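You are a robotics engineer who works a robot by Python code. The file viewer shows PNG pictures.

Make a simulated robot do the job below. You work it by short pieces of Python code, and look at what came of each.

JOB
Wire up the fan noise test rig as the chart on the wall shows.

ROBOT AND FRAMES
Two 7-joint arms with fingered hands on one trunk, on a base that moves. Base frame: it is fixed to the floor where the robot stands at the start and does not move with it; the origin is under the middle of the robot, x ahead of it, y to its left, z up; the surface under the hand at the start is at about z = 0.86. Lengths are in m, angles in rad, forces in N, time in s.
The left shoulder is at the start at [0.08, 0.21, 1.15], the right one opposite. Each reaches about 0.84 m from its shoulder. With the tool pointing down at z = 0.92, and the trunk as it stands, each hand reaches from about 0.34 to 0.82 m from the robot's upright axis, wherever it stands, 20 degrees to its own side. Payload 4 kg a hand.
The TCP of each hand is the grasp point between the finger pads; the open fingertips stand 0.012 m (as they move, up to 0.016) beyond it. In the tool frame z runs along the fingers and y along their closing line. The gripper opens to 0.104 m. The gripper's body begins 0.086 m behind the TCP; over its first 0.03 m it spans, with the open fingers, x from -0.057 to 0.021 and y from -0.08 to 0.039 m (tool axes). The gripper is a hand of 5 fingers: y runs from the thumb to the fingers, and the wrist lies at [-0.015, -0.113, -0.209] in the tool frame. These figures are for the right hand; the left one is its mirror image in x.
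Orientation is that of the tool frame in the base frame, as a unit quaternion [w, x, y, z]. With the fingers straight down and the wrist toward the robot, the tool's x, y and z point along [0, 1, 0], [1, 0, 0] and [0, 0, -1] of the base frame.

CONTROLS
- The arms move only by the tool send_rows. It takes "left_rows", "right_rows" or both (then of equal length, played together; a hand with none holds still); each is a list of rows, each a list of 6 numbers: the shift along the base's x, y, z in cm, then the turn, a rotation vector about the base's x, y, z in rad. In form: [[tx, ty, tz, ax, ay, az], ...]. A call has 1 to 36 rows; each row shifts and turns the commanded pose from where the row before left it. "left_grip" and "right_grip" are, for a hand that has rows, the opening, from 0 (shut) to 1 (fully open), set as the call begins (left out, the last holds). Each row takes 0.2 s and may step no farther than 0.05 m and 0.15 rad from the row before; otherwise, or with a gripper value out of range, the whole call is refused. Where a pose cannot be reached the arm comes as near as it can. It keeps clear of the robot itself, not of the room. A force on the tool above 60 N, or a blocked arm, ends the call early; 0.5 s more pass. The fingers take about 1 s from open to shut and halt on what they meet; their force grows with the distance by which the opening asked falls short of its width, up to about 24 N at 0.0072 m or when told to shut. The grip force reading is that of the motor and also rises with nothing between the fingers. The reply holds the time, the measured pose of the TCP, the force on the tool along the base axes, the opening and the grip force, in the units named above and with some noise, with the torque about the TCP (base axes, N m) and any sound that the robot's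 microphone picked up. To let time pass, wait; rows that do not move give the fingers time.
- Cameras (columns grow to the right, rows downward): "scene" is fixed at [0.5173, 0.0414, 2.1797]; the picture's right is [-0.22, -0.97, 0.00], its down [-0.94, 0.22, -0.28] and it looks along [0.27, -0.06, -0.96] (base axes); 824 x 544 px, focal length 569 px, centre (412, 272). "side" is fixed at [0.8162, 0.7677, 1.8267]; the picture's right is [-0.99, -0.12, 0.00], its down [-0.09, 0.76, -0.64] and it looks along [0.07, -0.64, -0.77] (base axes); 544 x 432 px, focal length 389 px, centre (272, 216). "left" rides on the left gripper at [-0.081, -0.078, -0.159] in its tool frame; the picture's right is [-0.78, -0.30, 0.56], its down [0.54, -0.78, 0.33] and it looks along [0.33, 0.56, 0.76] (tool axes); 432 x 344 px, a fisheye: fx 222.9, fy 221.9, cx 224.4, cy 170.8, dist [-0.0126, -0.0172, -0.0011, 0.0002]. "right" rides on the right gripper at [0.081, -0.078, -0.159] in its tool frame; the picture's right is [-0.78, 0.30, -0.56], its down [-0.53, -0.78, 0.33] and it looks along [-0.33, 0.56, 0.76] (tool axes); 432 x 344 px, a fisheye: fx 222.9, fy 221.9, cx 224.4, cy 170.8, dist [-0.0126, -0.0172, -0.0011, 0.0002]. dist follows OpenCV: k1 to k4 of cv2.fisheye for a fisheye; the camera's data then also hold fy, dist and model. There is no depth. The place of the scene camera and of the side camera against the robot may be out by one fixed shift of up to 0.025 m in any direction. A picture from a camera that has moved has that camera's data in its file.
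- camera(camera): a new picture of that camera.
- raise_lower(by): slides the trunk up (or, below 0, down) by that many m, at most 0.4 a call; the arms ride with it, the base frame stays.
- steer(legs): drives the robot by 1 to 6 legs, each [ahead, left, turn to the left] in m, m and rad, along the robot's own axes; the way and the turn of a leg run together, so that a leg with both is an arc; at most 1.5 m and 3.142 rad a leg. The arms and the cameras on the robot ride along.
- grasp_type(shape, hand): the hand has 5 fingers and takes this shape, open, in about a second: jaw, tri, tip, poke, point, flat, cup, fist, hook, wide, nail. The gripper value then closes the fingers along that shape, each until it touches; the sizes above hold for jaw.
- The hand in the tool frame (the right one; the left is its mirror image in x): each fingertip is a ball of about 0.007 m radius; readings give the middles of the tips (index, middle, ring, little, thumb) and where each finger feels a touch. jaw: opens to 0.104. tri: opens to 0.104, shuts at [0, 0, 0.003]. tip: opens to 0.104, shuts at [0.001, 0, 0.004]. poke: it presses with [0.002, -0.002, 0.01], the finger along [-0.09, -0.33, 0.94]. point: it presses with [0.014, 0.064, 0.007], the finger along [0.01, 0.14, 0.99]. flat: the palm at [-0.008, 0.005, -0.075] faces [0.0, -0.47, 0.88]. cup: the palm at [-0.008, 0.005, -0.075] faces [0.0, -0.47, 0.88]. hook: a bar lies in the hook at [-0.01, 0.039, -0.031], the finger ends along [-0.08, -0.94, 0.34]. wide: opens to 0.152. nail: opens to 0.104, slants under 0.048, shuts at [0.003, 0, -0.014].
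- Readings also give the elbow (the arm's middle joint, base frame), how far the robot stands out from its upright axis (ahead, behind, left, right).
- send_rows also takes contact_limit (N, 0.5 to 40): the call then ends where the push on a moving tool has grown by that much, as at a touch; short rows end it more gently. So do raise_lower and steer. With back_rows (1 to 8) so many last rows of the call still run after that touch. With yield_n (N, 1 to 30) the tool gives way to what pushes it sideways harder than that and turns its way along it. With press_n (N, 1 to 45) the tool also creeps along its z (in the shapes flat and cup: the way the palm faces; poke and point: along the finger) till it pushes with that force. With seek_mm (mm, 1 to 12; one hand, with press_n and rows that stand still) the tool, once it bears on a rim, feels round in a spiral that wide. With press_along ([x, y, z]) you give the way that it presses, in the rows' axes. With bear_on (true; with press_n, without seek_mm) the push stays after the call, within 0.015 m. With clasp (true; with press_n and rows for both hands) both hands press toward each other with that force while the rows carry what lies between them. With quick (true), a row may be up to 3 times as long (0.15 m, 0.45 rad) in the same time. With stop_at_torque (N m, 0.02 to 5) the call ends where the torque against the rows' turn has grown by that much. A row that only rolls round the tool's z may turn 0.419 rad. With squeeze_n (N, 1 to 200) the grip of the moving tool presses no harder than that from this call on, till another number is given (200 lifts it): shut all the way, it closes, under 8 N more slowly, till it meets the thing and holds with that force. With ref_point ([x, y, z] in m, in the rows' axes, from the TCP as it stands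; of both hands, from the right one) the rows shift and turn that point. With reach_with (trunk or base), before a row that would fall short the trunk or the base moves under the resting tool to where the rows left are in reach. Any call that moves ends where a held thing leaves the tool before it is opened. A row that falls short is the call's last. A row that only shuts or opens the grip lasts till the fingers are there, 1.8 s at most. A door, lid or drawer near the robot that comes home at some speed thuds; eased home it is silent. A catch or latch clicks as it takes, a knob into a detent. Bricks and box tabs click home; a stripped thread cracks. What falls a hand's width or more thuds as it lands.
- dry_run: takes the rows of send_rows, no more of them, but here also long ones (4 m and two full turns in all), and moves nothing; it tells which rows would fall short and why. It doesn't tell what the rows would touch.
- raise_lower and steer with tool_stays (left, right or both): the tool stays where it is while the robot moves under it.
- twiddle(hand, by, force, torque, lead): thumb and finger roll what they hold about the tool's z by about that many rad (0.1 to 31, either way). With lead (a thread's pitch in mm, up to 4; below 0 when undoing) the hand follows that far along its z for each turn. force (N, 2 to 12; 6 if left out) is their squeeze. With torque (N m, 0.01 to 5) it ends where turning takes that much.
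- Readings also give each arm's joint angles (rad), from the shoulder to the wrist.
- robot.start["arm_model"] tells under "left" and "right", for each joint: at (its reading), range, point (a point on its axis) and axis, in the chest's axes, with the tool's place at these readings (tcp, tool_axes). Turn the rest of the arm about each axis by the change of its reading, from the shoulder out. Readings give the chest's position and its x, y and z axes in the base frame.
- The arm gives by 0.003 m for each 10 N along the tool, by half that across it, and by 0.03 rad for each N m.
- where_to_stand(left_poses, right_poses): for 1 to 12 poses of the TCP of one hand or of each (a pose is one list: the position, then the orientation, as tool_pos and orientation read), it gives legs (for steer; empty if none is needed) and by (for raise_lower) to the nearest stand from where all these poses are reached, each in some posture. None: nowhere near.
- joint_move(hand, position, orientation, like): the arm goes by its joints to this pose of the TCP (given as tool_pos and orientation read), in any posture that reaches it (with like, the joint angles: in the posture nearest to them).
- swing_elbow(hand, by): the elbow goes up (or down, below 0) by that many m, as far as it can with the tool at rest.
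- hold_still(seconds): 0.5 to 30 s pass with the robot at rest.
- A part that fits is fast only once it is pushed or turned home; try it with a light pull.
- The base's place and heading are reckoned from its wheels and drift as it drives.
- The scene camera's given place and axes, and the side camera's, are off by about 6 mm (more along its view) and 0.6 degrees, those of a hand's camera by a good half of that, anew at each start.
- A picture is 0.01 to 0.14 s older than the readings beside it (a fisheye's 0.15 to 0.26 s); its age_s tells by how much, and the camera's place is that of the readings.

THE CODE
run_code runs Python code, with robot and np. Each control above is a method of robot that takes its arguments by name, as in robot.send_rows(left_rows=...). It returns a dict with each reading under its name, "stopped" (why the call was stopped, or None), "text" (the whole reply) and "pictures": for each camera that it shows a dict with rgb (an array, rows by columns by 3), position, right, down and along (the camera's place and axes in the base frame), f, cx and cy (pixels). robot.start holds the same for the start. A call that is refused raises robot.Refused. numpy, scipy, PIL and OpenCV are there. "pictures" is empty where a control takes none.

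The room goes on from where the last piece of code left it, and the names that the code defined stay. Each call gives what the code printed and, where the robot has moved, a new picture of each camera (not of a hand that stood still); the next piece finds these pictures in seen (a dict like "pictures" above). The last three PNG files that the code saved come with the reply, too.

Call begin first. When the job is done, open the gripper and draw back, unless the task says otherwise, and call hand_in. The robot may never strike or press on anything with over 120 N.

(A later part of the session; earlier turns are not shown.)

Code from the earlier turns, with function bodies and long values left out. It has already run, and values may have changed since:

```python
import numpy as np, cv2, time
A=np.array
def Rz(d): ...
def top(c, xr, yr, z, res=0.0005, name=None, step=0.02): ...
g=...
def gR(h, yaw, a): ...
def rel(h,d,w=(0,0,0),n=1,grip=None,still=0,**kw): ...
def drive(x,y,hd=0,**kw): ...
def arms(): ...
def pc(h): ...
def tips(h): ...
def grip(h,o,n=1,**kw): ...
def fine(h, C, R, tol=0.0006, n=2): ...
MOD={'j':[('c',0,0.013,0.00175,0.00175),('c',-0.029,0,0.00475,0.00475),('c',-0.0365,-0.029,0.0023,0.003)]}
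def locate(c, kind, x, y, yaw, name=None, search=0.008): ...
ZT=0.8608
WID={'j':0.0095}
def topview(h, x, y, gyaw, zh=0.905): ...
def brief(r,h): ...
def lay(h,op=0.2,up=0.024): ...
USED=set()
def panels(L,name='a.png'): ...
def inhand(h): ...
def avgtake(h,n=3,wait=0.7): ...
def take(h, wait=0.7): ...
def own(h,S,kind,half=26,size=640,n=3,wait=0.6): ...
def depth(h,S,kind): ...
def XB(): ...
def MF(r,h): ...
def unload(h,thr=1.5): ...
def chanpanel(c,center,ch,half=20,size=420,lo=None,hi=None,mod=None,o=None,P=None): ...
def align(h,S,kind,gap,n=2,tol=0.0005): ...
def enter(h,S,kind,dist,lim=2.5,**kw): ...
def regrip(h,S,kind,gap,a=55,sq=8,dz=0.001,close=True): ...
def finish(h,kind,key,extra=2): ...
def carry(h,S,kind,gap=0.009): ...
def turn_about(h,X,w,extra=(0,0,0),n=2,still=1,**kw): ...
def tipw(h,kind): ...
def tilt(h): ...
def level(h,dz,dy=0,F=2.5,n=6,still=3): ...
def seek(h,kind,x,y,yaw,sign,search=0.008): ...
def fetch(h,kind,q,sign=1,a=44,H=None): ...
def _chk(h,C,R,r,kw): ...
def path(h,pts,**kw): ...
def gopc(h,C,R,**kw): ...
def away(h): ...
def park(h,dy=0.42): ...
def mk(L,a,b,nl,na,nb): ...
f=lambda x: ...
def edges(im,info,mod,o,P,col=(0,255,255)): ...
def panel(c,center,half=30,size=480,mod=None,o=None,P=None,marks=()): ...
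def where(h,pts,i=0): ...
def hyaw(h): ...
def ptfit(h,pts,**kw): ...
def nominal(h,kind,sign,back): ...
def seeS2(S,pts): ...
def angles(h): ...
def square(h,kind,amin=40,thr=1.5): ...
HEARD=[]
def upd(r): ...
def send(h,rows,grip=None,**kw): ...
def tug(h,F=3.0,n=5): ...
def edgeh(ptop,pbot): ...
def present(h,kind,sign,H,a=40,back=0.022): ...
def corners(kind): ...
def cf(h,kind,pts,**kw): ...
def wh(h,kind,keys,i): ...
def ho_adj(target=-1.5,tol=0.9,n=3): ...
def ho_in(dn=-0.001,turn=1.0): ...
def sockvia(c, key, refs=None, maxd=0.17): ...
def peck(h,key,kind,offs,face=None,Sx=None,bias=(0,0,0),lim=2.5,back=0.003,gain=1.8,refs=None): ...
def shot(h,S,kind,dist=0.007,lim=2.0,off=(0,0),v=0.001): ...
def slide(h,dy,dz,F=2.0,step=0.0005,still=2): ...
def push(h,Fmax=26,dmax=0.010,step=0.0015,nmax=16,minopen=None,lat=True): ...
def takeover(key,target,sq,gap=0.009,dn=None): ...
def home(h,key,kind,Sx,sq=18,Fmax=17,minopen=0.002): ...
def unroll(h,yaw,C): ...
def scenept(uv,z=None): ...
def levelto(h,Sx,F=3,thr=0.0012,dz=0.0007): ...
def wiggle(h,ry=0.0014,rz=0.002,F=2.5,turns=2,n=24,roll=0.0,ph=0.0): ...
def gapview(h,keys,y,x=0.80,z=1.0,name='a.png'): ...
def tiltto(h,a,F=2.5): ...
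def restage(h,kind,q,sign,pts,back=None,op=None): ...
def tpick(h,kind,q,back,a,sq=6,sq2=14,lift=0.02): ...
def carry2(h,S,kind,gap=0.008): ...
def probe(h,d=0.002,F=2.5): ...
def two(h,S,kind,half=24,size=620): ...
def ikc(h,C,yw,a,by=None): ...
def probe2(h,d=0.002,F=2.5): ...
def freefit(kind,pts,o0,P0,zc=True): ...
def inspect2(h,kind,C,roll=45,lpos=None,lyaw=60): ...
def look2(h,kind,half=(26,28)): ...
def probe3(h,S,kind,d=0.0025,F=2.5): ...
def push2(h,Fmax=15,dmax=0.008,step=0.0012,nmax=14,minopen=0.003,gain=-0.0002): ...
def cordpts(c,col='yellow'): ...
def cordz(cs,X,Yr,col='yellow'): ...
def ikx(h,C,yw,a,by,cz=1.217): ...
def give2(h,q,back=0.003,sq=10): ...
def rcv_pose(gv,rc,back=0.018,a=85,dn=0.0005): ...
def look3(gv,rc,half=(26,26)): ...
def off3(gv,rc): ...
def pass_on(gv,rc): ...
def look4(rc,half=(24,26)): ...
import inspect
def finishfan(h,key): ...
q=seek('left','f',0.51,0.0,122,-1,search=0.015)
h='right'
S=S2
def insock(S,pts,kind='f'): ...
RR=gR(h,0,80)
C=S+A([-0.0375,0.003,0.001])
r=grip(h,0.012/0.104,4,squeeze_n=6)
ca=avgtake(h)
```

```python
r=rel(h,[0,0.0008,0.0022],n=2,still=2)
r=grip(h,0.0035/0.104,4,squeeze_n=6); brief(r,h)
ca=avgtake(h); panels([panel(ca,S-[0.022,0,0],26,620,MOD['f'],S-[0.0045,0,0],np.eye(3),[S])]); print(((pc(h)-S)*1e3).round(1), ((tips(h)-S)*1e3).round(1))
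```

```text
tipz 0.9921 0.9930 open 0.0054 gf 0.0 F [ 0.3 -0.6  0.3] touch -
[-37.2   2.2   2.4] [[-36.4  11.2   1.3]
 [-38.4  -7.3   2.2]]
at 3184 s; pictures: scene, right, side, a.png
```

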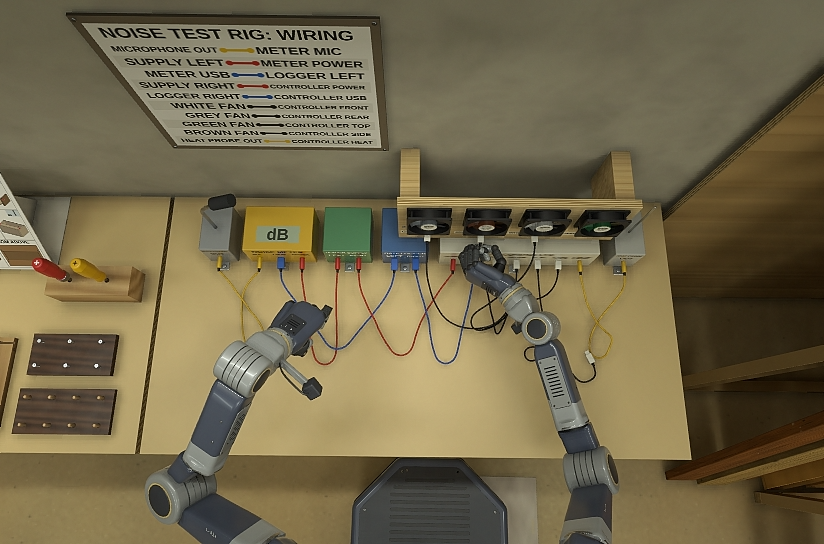

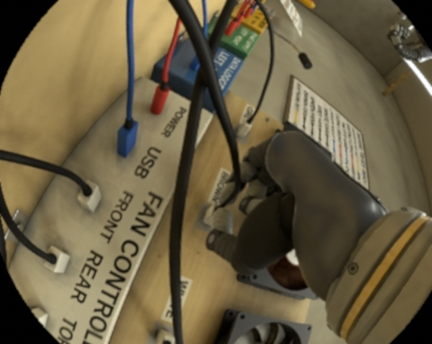

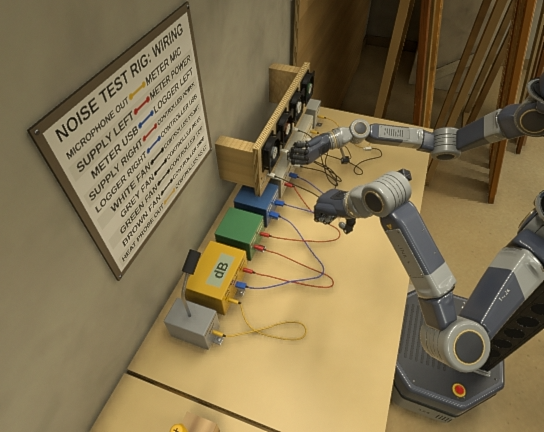

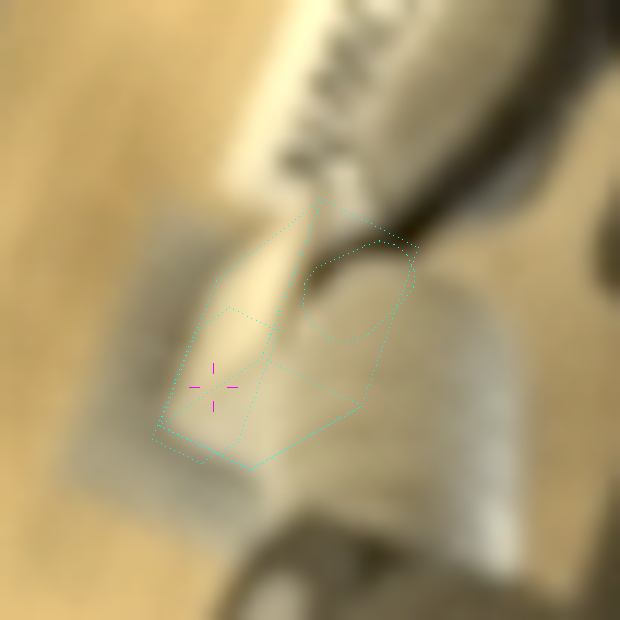

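```python
r=rel(h,[0,-0.0008,-0.0012],n=2,still=2); print(((tips(h)-S)*1e3).round(1).tolist())
r=grip(h,0.002/0.104,4,squeeze_n=4); brief(r,h); print(((tips(h)-S)*1e3).round(1).tolist())
r=rel(h,[0.006,0,0],n=8,still=2,contact_limit=2.0); print(r['stopped']); brief(r,h); print(((tips(h)-S)*1e3).round(1).tolist())
ca=avgtake(h); panels([panel(ca,S-[0.022,0,0],26,620,MOD['f'],S-[0.0045,0,0],np.eye(3),[S])])
```

```text
[[-35.6, 11.8, -0.0], [-37.6, -6.7, 0.9]]
  tipz 0.9894 0.9913 open 0.0005 gf 4.0 F [-1.9  0.7 -0.7] touch i[ 2.4  3.1 -7.5] t[ 1.9 -4.2 -9.3]
[[-35.9, 10.0, -1.4], [-37.6, -5.7, 0.5]]
stopped in row 3 (right hand): the force on the tool changed by as much as was asked; the commanded pose now lies on the row's line, as far along as the tool got
  tipz 0.9900 0.9919 open 0.0008 gf 4.0 F [-2.3 -0.1  0.4] touch i[ 1.7  2.4 -8.1] t[ 1.7 -4.2 -9.8] stopped in row 3 (right hand): the force on the tool changed by as much as was asked; the commanded pose now lies on the row's line, as far along as the tool got
[[-35.7, 9.9, -0.8], [-37.5, -5.8, 1.1]]
at 3188 s; pictures: scene, right, side, a.png
```

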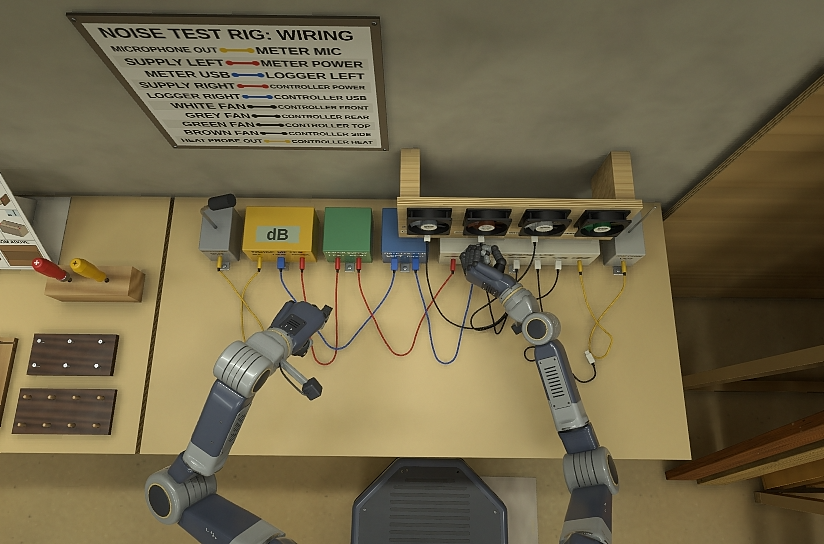

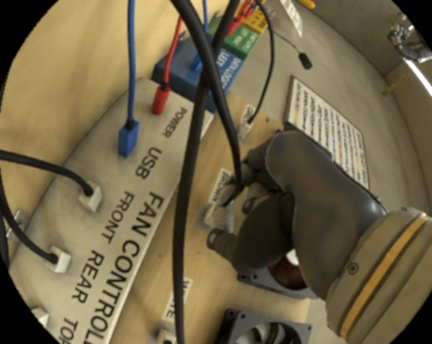

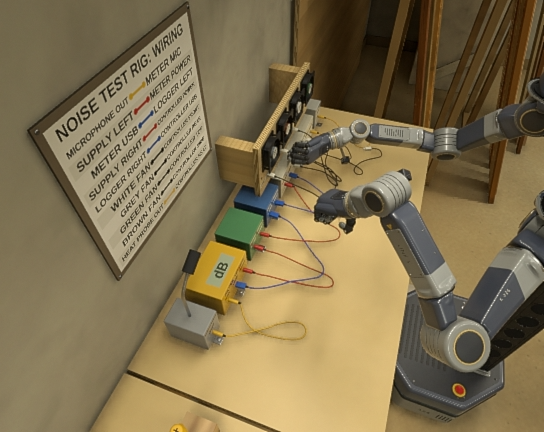

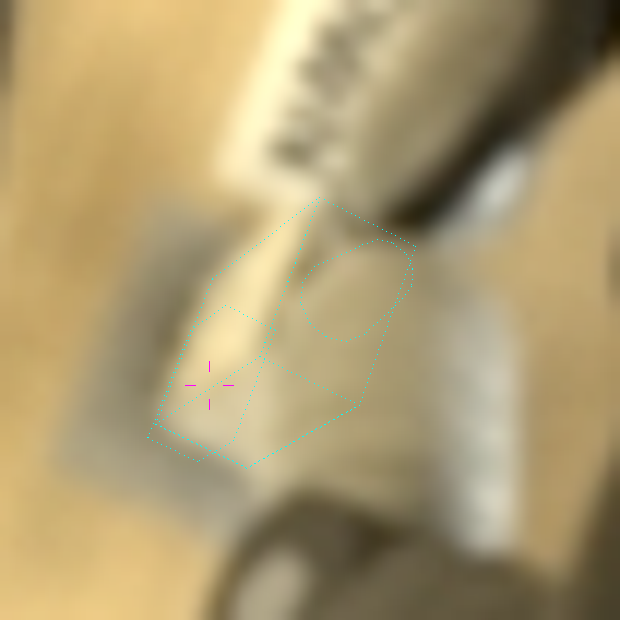

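```python
def push3(h,Fmax=16,dmax=0.010,step=0.001,nmax=16):
    p0=pc(h); n0=len(HEARD); F=np.zeros(3); out=[]; snapd=False; tot=0
    for i in range(nmax):
        d=A([step,0,0.])
        if abs(F[1])>1.0 and abs(tot)<0.002: d[1]=np.sign(F[1])*0.0003; tot+=d[1]
        r=rel(h,d,n=1,still=3); F=MF(r,h); d=pc(h)-p0; T=tips(h)
        out.append('%.1f:%.0f(%.1f,%.1f|%.1f,%.1f)'%(d[0]*1e3,-F[0],F[1],F[2],(T[0][2]-S[2])*1e3,(T[1][2]-S[2])*1e3))
        if snapd: break
        snapd=any('snap' in l or 'click' in l for _,l in HEARD[n0:])
        if snapd and -F[0]>8: break
        if -F[0]>Fmax or d[0]>dmax or abs(T[0][2]-S[2])>0.0045 or abs(T[1][2]-S[2])>0.0045: break
    if not snapd:
        rel(h,[0,0,0],still=2); snapd=any('snap' in l or 'click' in l for _,l in HEARD[n0:])
    print('push mm:N',' '.join(out),'| lat',(d[1:]*1e3).round(1),'open %.4f'%g.st[h+'_opening']); return snapd
r=grip(h,0,3,squeeze_n=6); brief(r,h)
ok=push3(h); print(ok,HEARD[-1:]); brief(g.st,h)
ca=avgtake(h); panels([panel(ca,S-[0.022,0,0],26,620,MOD['f'],S,np.eye(3),[S])])
```

```text
tipz 0.9898 0.9917 open 0.0002 gf 5.6 F [-1.8  0.2  0.5] touch i[ 3.1  2.6 -8.4] t[ 2.3 -4.  -7.5]
   >> heard: snap
push mm:N 0.2:3(0.1,0.1|-1.0,0.9) 0.5:5(-0.1,0.1|-1.7,0.2) 0.6:7(-0.1,-0.2|0.0,0.9) 0.8:7(-0.1,0.0|-0.3,0.6) 1.5:8(0.4,-0.2|-0.4,0.4) 3.5:8(0.5,-0.0|-0.5,0.3) | lat [ 1.3 -0.6] open 0.0020
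True [(3193.8, 'heard: snap')]
  tipz 0.9902 0.9911 open 0.0020 gf 6.4 F [-8.2 -0.7 -0.6] touch i[ 2.9  1.7 -9.7] t[ 2.8 -3.6 -8.6]
at 3195 s; pictures: scene, right, side, a.png
```

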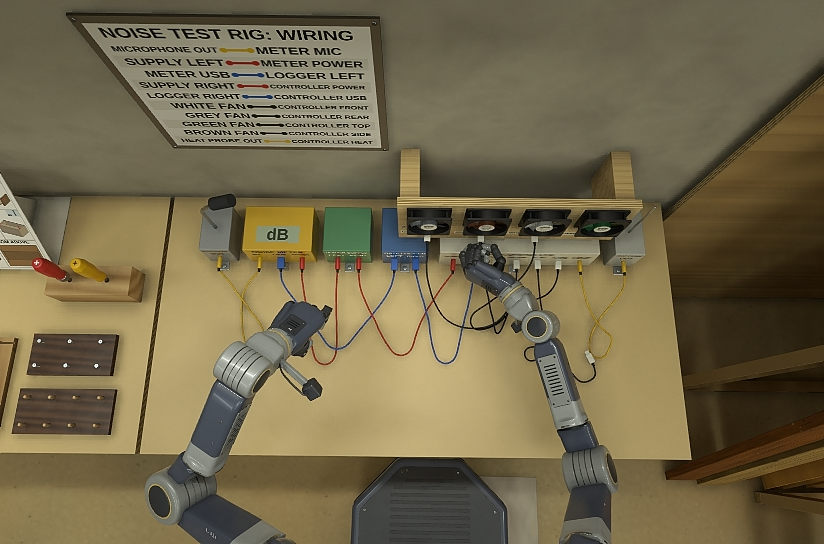

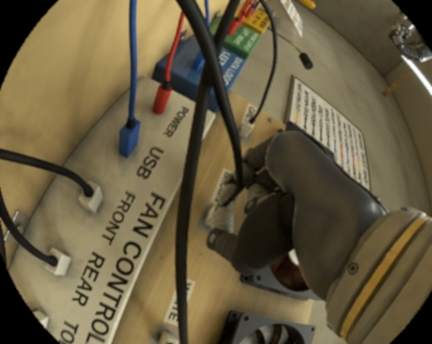

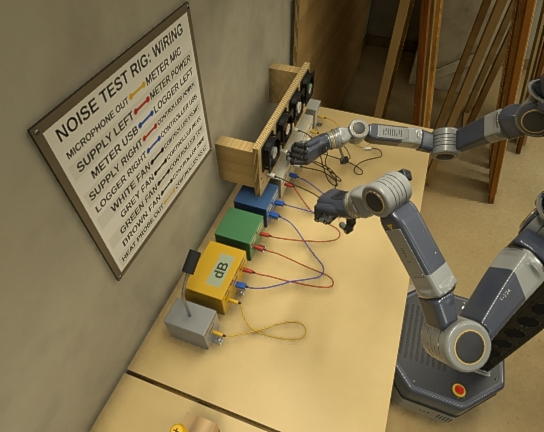

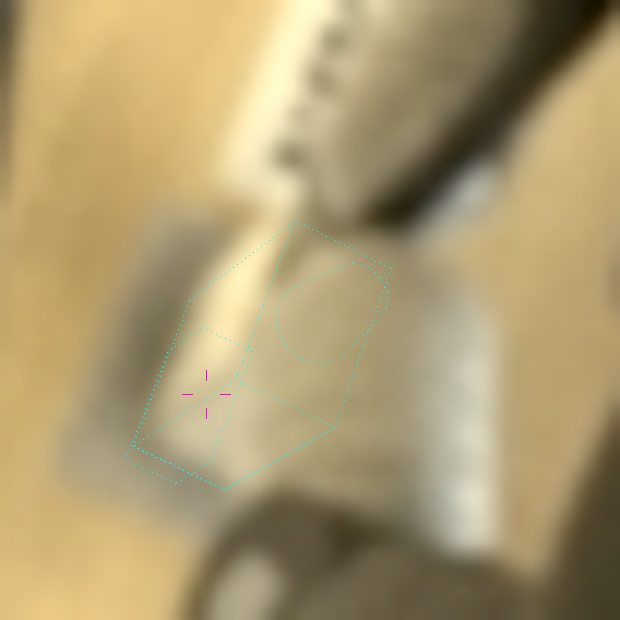

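```python
p0=pc(h)
for i in range(4):
    r=rel(h,[0.001,0,0],still=3); F=MF(r,h); print(((pc(h)-p0)*1e3).round(1),F.round(1),'%.4f'%r[h+'_opening'],((tips(h)-S)*1e3).round(1).tolist())
    if -F[0]>11.5: break
unload(h); brief(g.st,h); print(((tips(h)-S)*1e3).round(1).tolist())
grip(h,(WID['f']+0.013)/0.104,5)
r=rel(h,[-0.02,0,0.004],n=8,still=1,contact_limit=3); print(r['stopped'])
ca=avgtake(h); panels([panel(ca,S-[0.01,0,0],22,620,MOD['f'],S,np.eye(3),[S])]); USED.add('BROWN')
```

```text
[ 0.1 -0.2 -0.3] [-9.8  0.1  0.1] 0.0025 [[-33.1, 10.6, -0.8], [-35.2, -5.9, 0.0]]
[ 0.3 -0.6 -1.5] [-11.6  -0.9   0.6] 0.0030 [[-34.8, 10.3, -2.4], [-35.0, -5.4, 0.1]]
  tipz 0.9909 0.9936 open 0.0005 gf 6.6 F [0.6 0.8 0.7] touch i[ 2.7  2.2 -7.8] t[ 3.4 -3.8 -9.1]
[[-34.0, 9.2, 0.2], [-35.2, -7.0, 2.8]]
None
at 3204 s; pictures: scene, right, side, a.png
```

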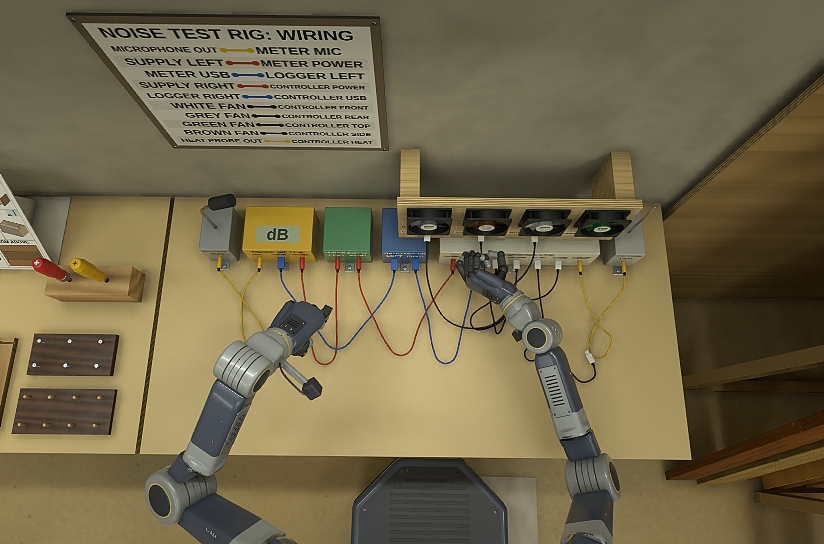

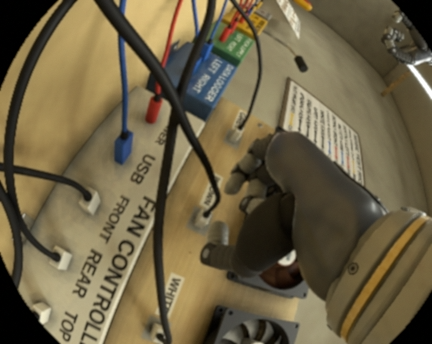

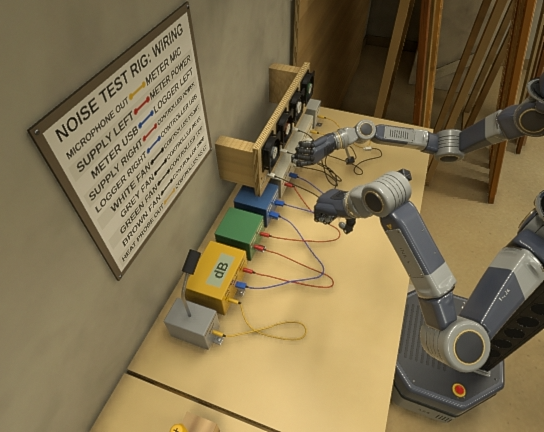

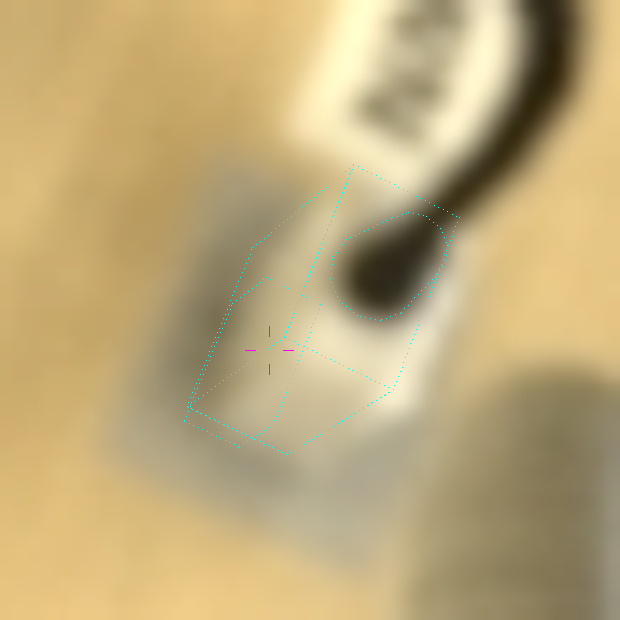

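```python
r=rel(h,[-0.07,0,0.02],n=12,still=1,contact_limit=2.5); print(r['stopped']); brief(r,h)
if not r['stopped']:
    r=rel(h,[-0.07,0,0.03],n=12,still=1,contact_limit=2.5); print(r['stopped']); brief(r,h)
arms()
```

```text
None
  tipz 1.0154 1.0165 open 0.0258 gf 0.1 F [ 0.3 -0.6  0. ] touch -
None
  tipz 1.0462 1.0473 open 0.0258 gf 0.0 F [ 0.4 -0.4 -1.3] touch -
left tcp [0.662 0.322 1.104] elbow [0.392 0.523 1.131] q [0.988, 1.306, -0.942, 1.712, 1.319, -1.578, 0.033]
right tcp [ 0.738 -0.015  1.047] elbow [ 0.3   -0.208  0.93 ] q [0.709, 0.326, -0.859, 1.857, 0.899, -0.735, -1.997]
chest [0.1556 0.0801 1.2215] base [0.1643 0.068  0.0654]
at 3210 s; pictures: scene, right, side
```

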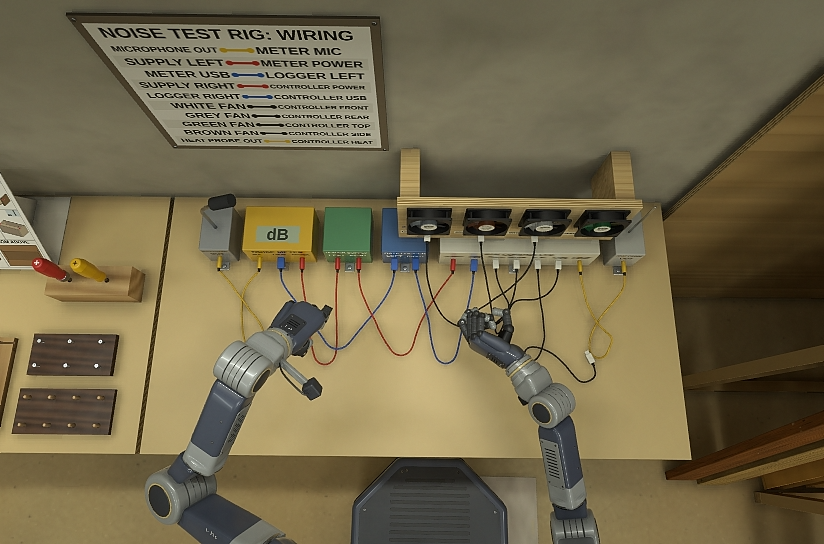

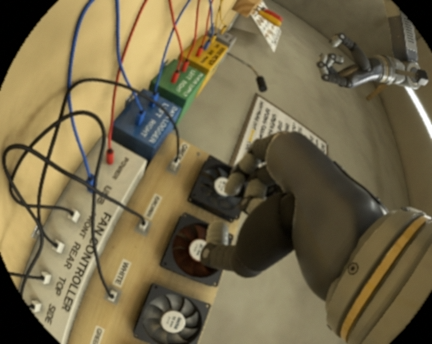

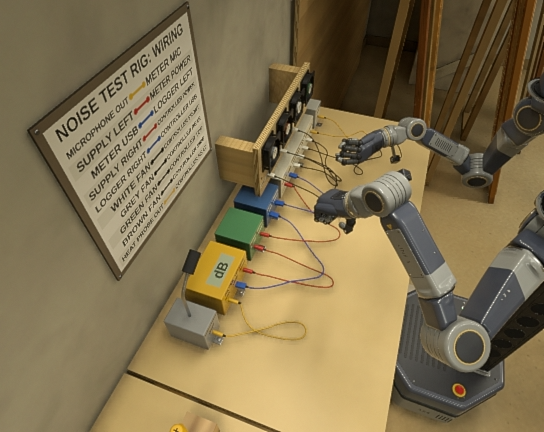

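```python
gopc('right',(0.68,-0.10,1.12),gR('right',0,70)); gopc('right',(0.60,-0.24,1.14),gR('right',0,65))
gopc('left',(0.66,0.25,1.12),gR('left',50,0))
drive(0.162,-0.17,0); arms()
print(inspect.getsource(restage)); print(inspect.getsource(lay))
gopc('left',(0.66,-0.12,1.08),gR('left',35,0))
q=seek('left','f',0.67,-0.275,30,-1,search=0.015); print(q); arms()
```

```text
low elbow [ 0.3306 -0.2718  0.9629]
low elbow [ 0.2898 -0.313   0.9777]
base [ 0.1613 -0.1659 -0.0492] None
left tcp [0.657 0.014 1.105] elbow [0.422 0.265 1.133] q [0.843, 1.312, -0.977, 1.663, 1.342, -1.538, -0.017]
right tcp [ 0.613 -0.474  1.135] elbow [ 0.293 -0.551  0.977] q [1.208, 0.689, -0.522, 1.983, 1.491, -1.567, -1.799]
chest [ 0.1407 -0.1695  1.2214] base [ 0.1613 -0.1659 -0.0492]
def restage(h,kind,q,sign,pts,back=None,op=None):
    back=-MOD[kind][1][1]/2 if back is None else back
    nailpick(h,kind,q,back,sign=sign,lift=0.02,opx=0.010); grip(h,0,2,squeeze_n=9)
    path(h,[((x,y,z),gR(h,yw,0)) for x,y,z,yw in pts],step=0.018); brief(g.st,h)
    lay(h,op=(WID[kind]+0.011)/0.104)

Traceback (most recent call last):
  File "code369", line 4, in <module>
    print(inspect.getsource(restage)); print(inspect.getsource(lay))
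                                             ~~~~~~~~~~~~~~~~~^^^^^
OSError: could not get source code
at 3217 s; pictures: scene, right, left, side
```

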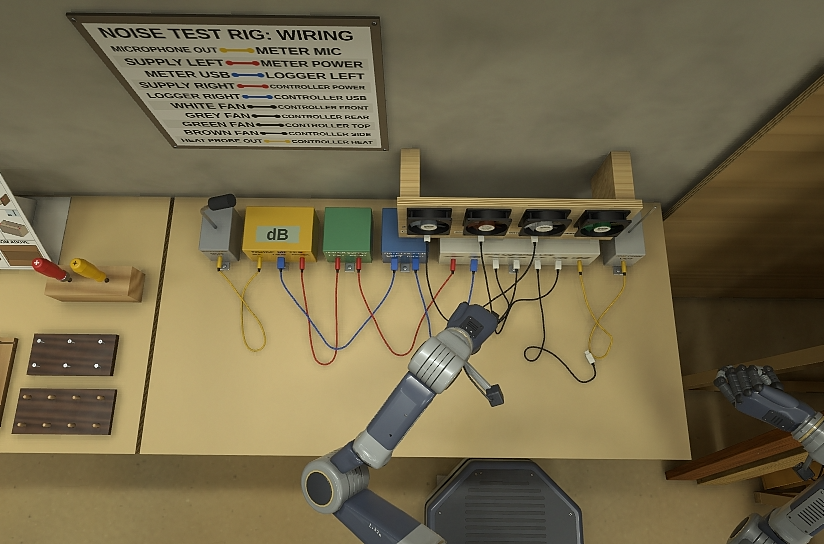

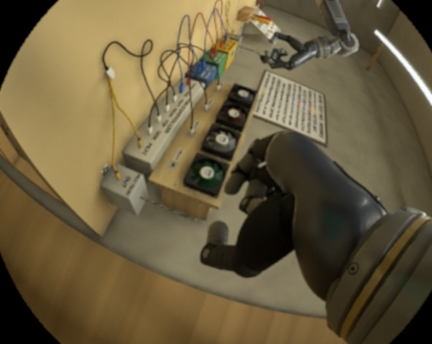

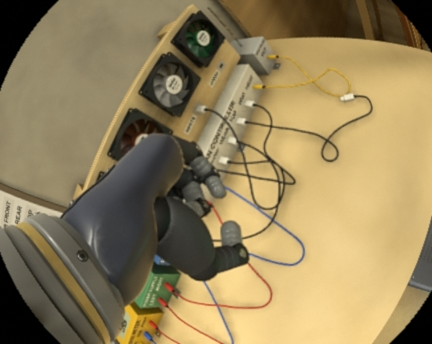

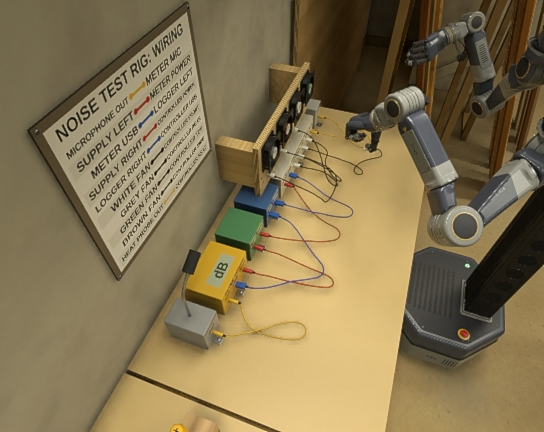

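```python
gopc('left',(0.68,-0.2,1.06),gR('left',35,0))
c=topview('left',0.66,-0.28,30,zh=0.925); g.c=c
q=locate(c,'f',0.67,-0.275,30,'b.png',search=0.015); print(q); arms()
top(c,(0.60,0.74),(-0.35,-0.21),ZT+0.004,res=0.0002,name='a.png')
```

```text
plug front [ 0.6623 -0.2764] yaw 24.5 cost 292
[ 0.6623 -0.2764 24.4668]
left tcp [ 0.726 -0.275  0.913] elbow [0.51  0.064 1.087] q [0.014, 1.15, -1.187, 0.941, 1.168, -0.99, -0.246]
right tcp [ 0.612 -0.474  1.134] elbow [ 0.291 -0.547  0.979] q [1.208, 0.688, -0.522, 1.984, 1.491, -1.566, -1.801]
chest [ 0.141  -0.1696  1.2213] base [ 0.1613 -0.1659 -0.0492]
at 3222 s; pictures: scene, left, side, b.png, a.png
```

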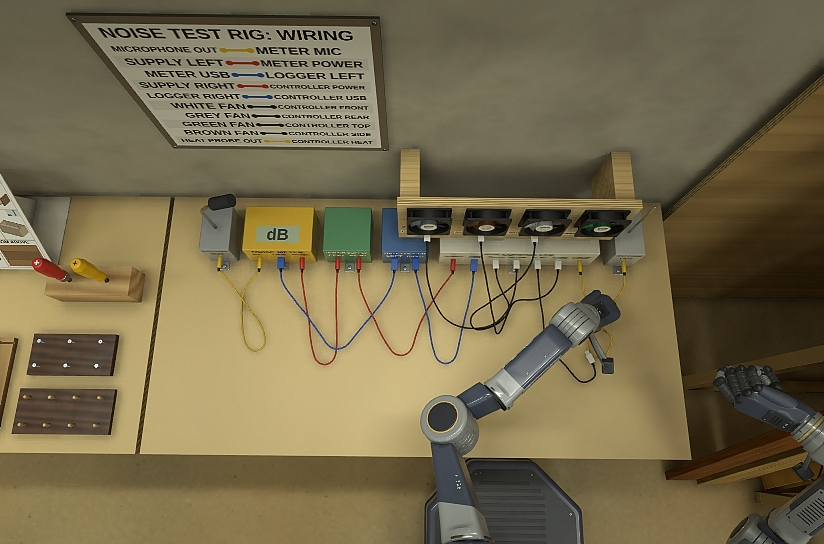

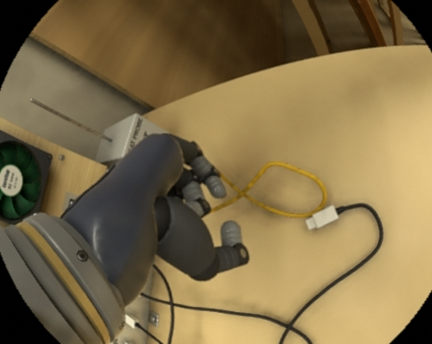

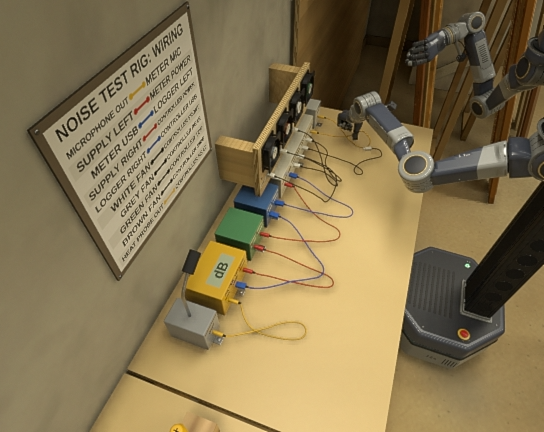

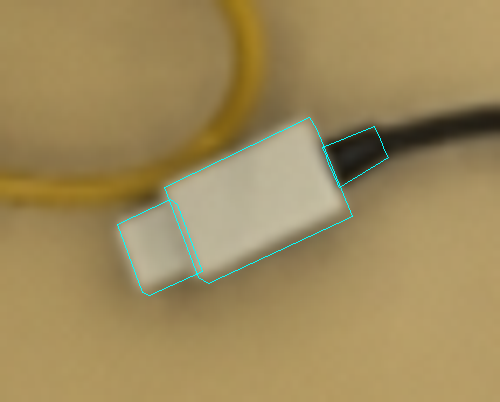

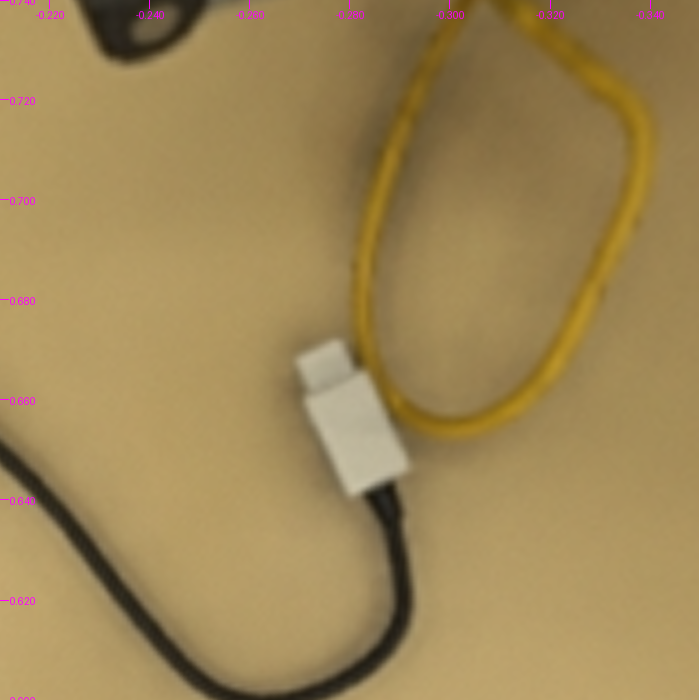

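```python
L='left'; dvec=Rz(q[2])@A([1.,0,0]); C=A([q[0],q[1],ZT+0.03])-0.028*dvec; R=gR(L,q[2],0)
grip(L,0.014/0.104,3,squeeze_n=5)
path(L,[(C+[0.02,0,0.03],R),(C,R)],step=0.015); fine(L,C,R)
r=rel(L,[0,0,-0.03],n=14,still=1,contact_limit=2.5); brief(r,L)
c=take(L); top(c,(0.60,0.74),(-0.35,-0.21),ZT+0.004,res=0.0002,name='a.png'); print(pc(L),tips(L))
```

```text
tipz 0.8677 0.8683 open 0.0148 gf 0.1 F [0.1 0.5 0. ] touch i[-6.1 17.4 -7.4] stopped in row 14 (left hand): the force on the tool changed by as much as was asked; the commanded pose now lies on the row's line, as far along as the tool got
[ 0.6378 -0.288   0.8674] (array([ 0.6434, -0.3002,  0.8661]), array([ 0.6321, -0.274 ,  0.8678]))
at 3233 s; pictures: scene, left, side, a.png
```

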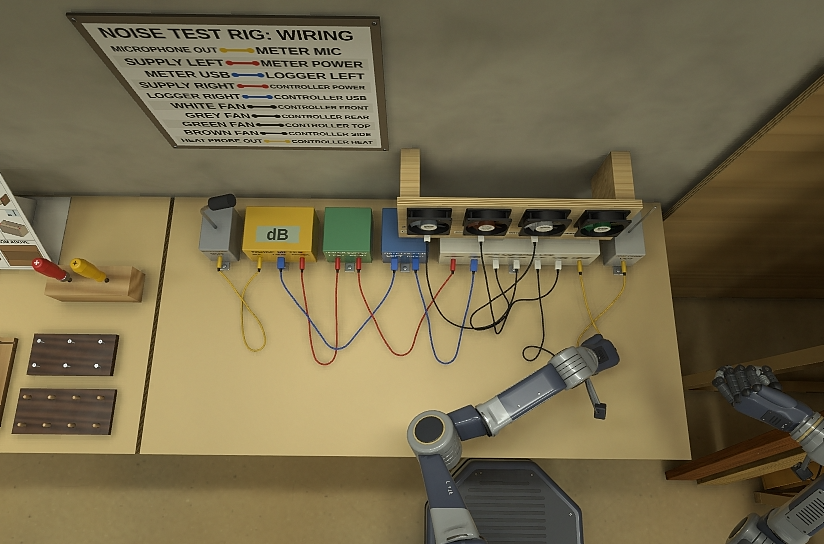

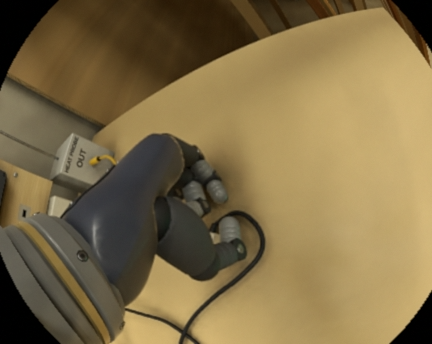

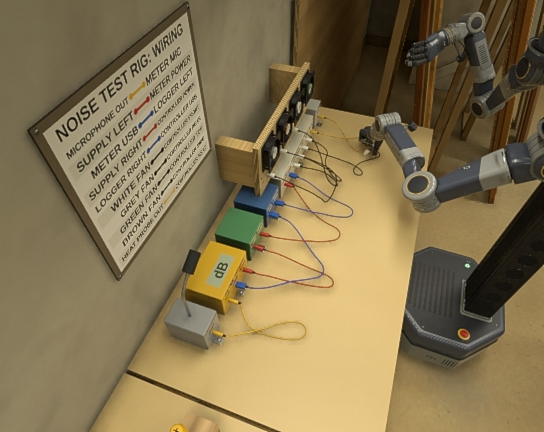

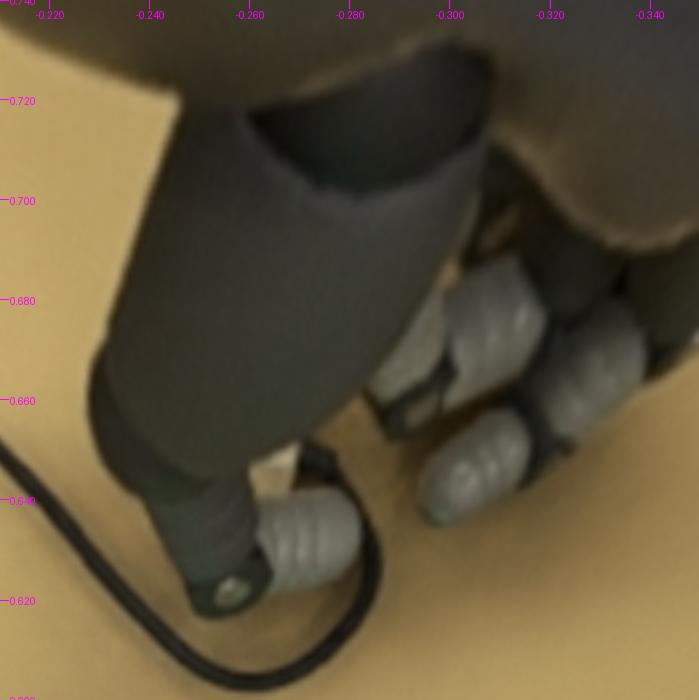

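```python
r=rel(L,[0,0,0.04],n=6,still=1); brief(r,L)
c=topview('left',0.655,-0.265,40,zh=0.925); g.c=c
top(c,(0.60,0.74),(-0.35,-0.21),ZT+0.004,res=0.0002,name='a.png')
```

```text
tipz 0.9082 0.9084 open 0.0150 gf 0.0 F [0.7 0.6 0.1] touch -
at 3236 s; pictures: scene, left, side, a.png
```

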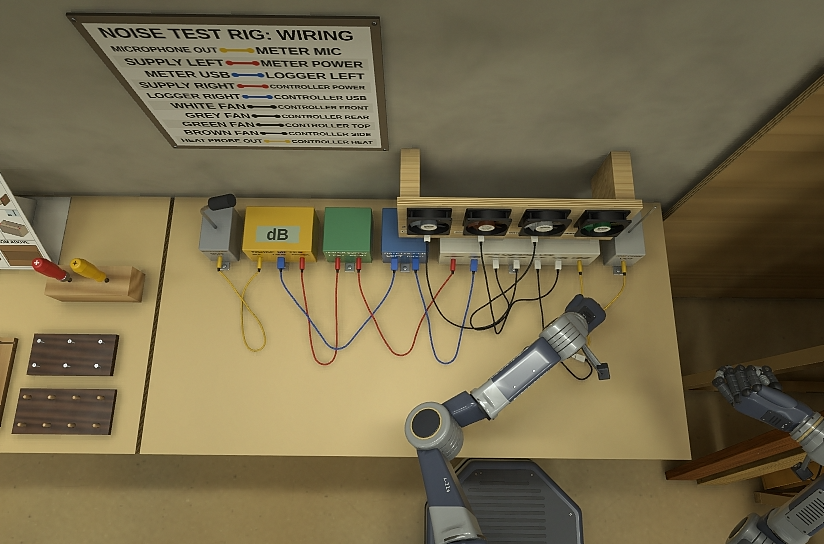

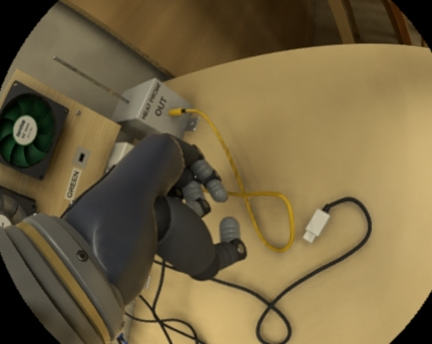

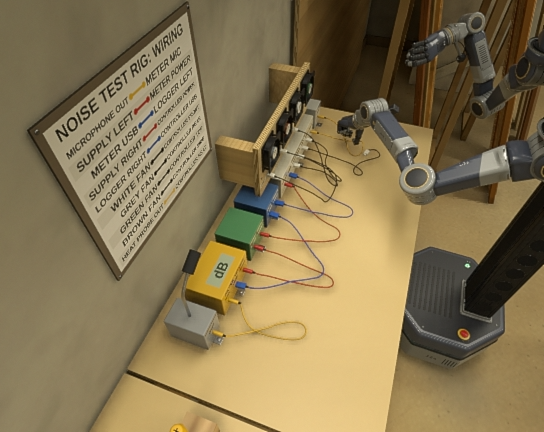

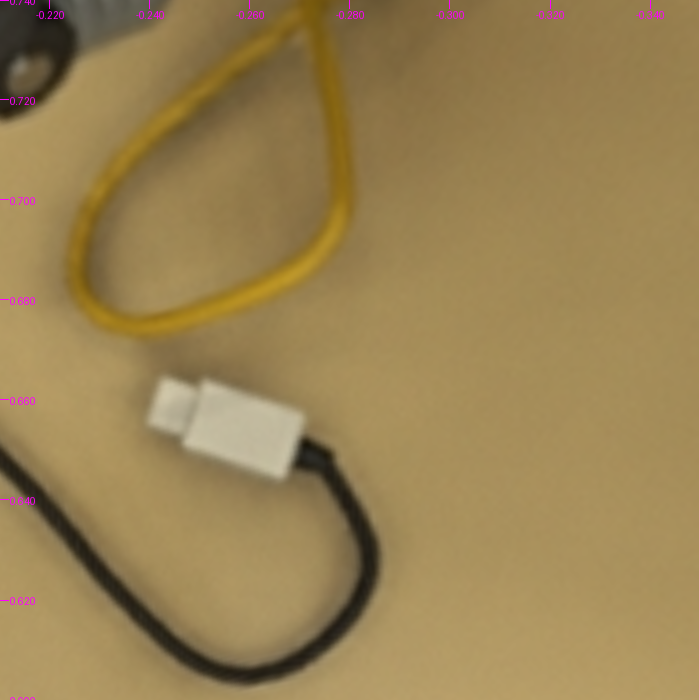

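```python
C=A([0.635,-0.283,ZT+0.035]); R=gR(L,22,0)
grip(L,0.012/0.104,3,squeeze_n=5)
path(L,[((0.70,-0.27,0.95),gR(L,30,0)),(C+[0,0,0.04],R),(C,R)],step=0.02); fine(L,C,R)
r=rel(L,[0,0,-0.034],n=14,still=1,contact_limit=2.5); brief(r,L)
r=grip(L,0,4,squeeze_n=4); brief(r,L)
r=rel(L,[0,0,0.002],n=1); r=rel(L,[-0.035,0.005,0],n=10,still=1,contact_limit=3); brief(r,L)
r=grip(L,0.014/0.104,4); r=rel(L,[0,0,0.06],n=8,still=1); brief(r,L)
c=topview('left',0.625,-0.262,40,zh=0.935); g.c=c
top(c,(0.56,0.70),(-0.34,-0.20),ZT+0.004,res=0.0002,name='a.png')
```

```text
tipz 0.8667 0.8680 open 0.0121 gf 0.0 F [-0.1 -0.2  0.4] touch - stopped in row 14 (left hand): the force on the tool changed by as much as was asked; the commanded pose now lies on the row's line, as far along as the tool got
  tipz 0.8674 0.8680 open 0.0001 gf 3.6 F [1.5 0.3 1.5] touch i[-7.1  8.2 -5.4]
  tipz 0.8686 0.8692 open 0.0001 gf 4.5 F [0.5 0.1 0.9] touch i[-7.3  8.  -6.2]
  tipz 0.9294 0.9299 open 0.0151 gf 0.0 F [-0.9  0.3  0.5] touch -
at 3256 s; pictures: scene, left, side, a.png
```

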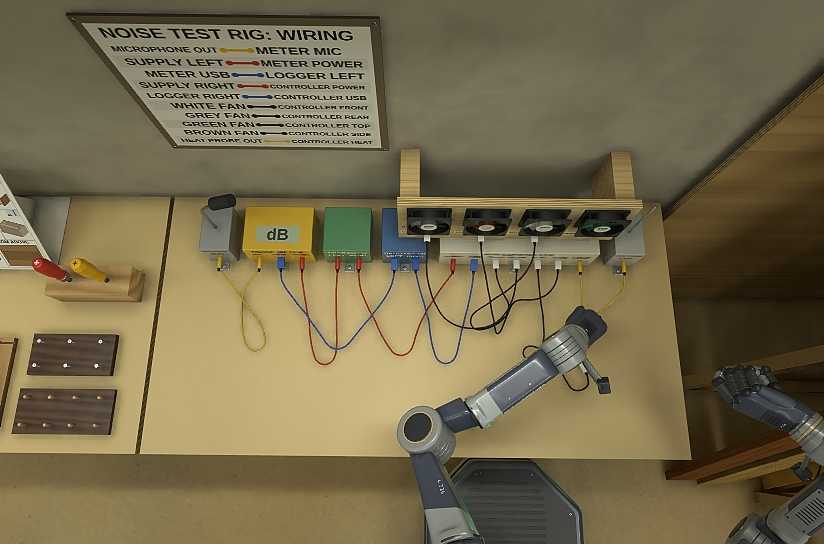

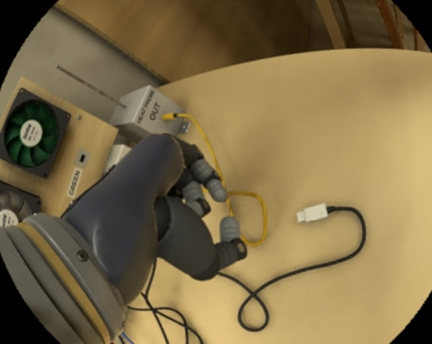

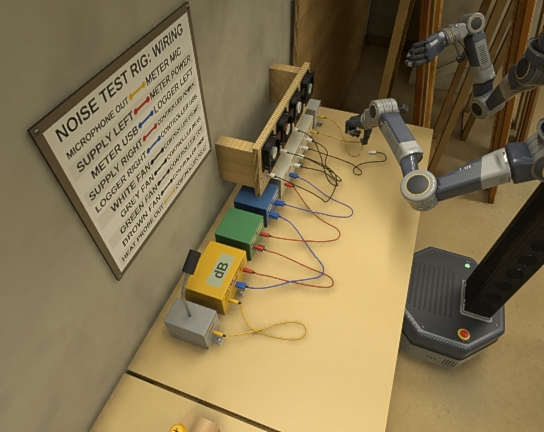

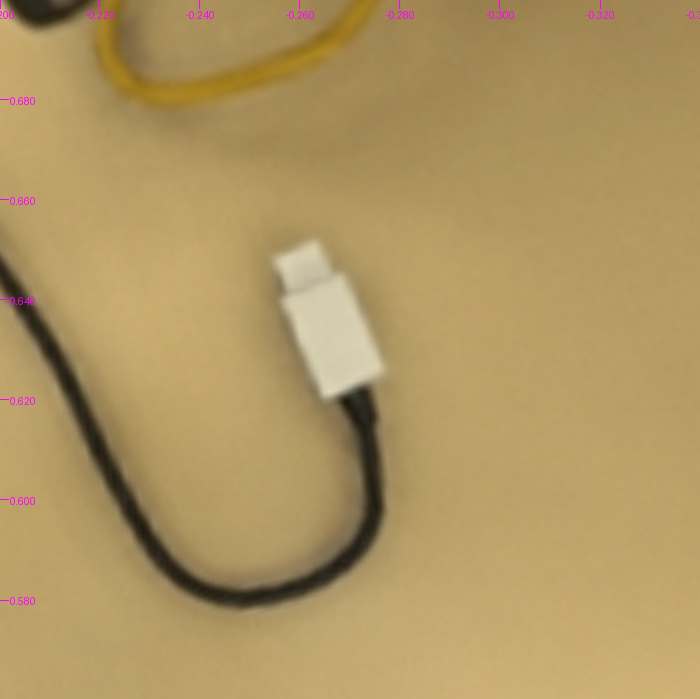

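```python
c=topview('left',0.633,-0.266,22,zh=0.92); g.c=c
q=locate(c,'f',0.6425,-0.2625,22,'b.png',search=0.006); print(q)
gopc(L,(0.66,-0.262,0.95),gR(L,22,0))
give2('left',q); arms()
c=avgtake('left'); o,P=inhand('left'); panels([panel(c,o-0.008*P[:,0],26,620,MOD['f'],o,P)])
```

```text
plug front [ 0.6413 -0.2613] yaw 22.8 cost 175
[ 0.6413 -0.2613 22.8418]
  tipz 0.8677 0.8672 open 0.0234 gf 0.1 F [1.  0.1 1.8] touch i[-6.3 14.3 -6.9]
  tipz 0.8666 0.8684 open 0.0104 gf 4.7 F [1.2 0.9 3.1] touch i[ -3.5   9.4 -10.3] t[ -3.2  -8.2 -14.3]
axis from pinch [ 2.6  1.  -2.8]
  tipz 0.8853 0.8871 open 0.0100 gf 5.2 F [-0.1  0.6 -0.3] touch i[ -2.8   5.4 -13.2] t[ -3.4  -9.1 -13.1]
  tipz 0.8854 0.8870 open 0.0086 gf 9.9 F [ 0.3 -0.8 -0.2] touch i[ -0.3   5.6 -11. ] t[ -0.8  -8.3 -10.8]
left tcp [ 0.641 -0.263  0.872] elbow [0.474 0.104 1.044] q [0.197, 0.96, -1.285, 1.283, 1.063, -1.007, -0.234]
right tcp [ 0.612 -0.471  1.133] elbow [ 0.291 -0.547  0.978] q [1.206, 0.682, -0.524, 1.99, 1.485, -1.564, -1.799]
chest [ 0.1409 -0.1697  1.2206] base [ 0.1613 -0.1659 -0.0492]
at 3270 s; pictures: scene, left, side, b.png, a.png
```

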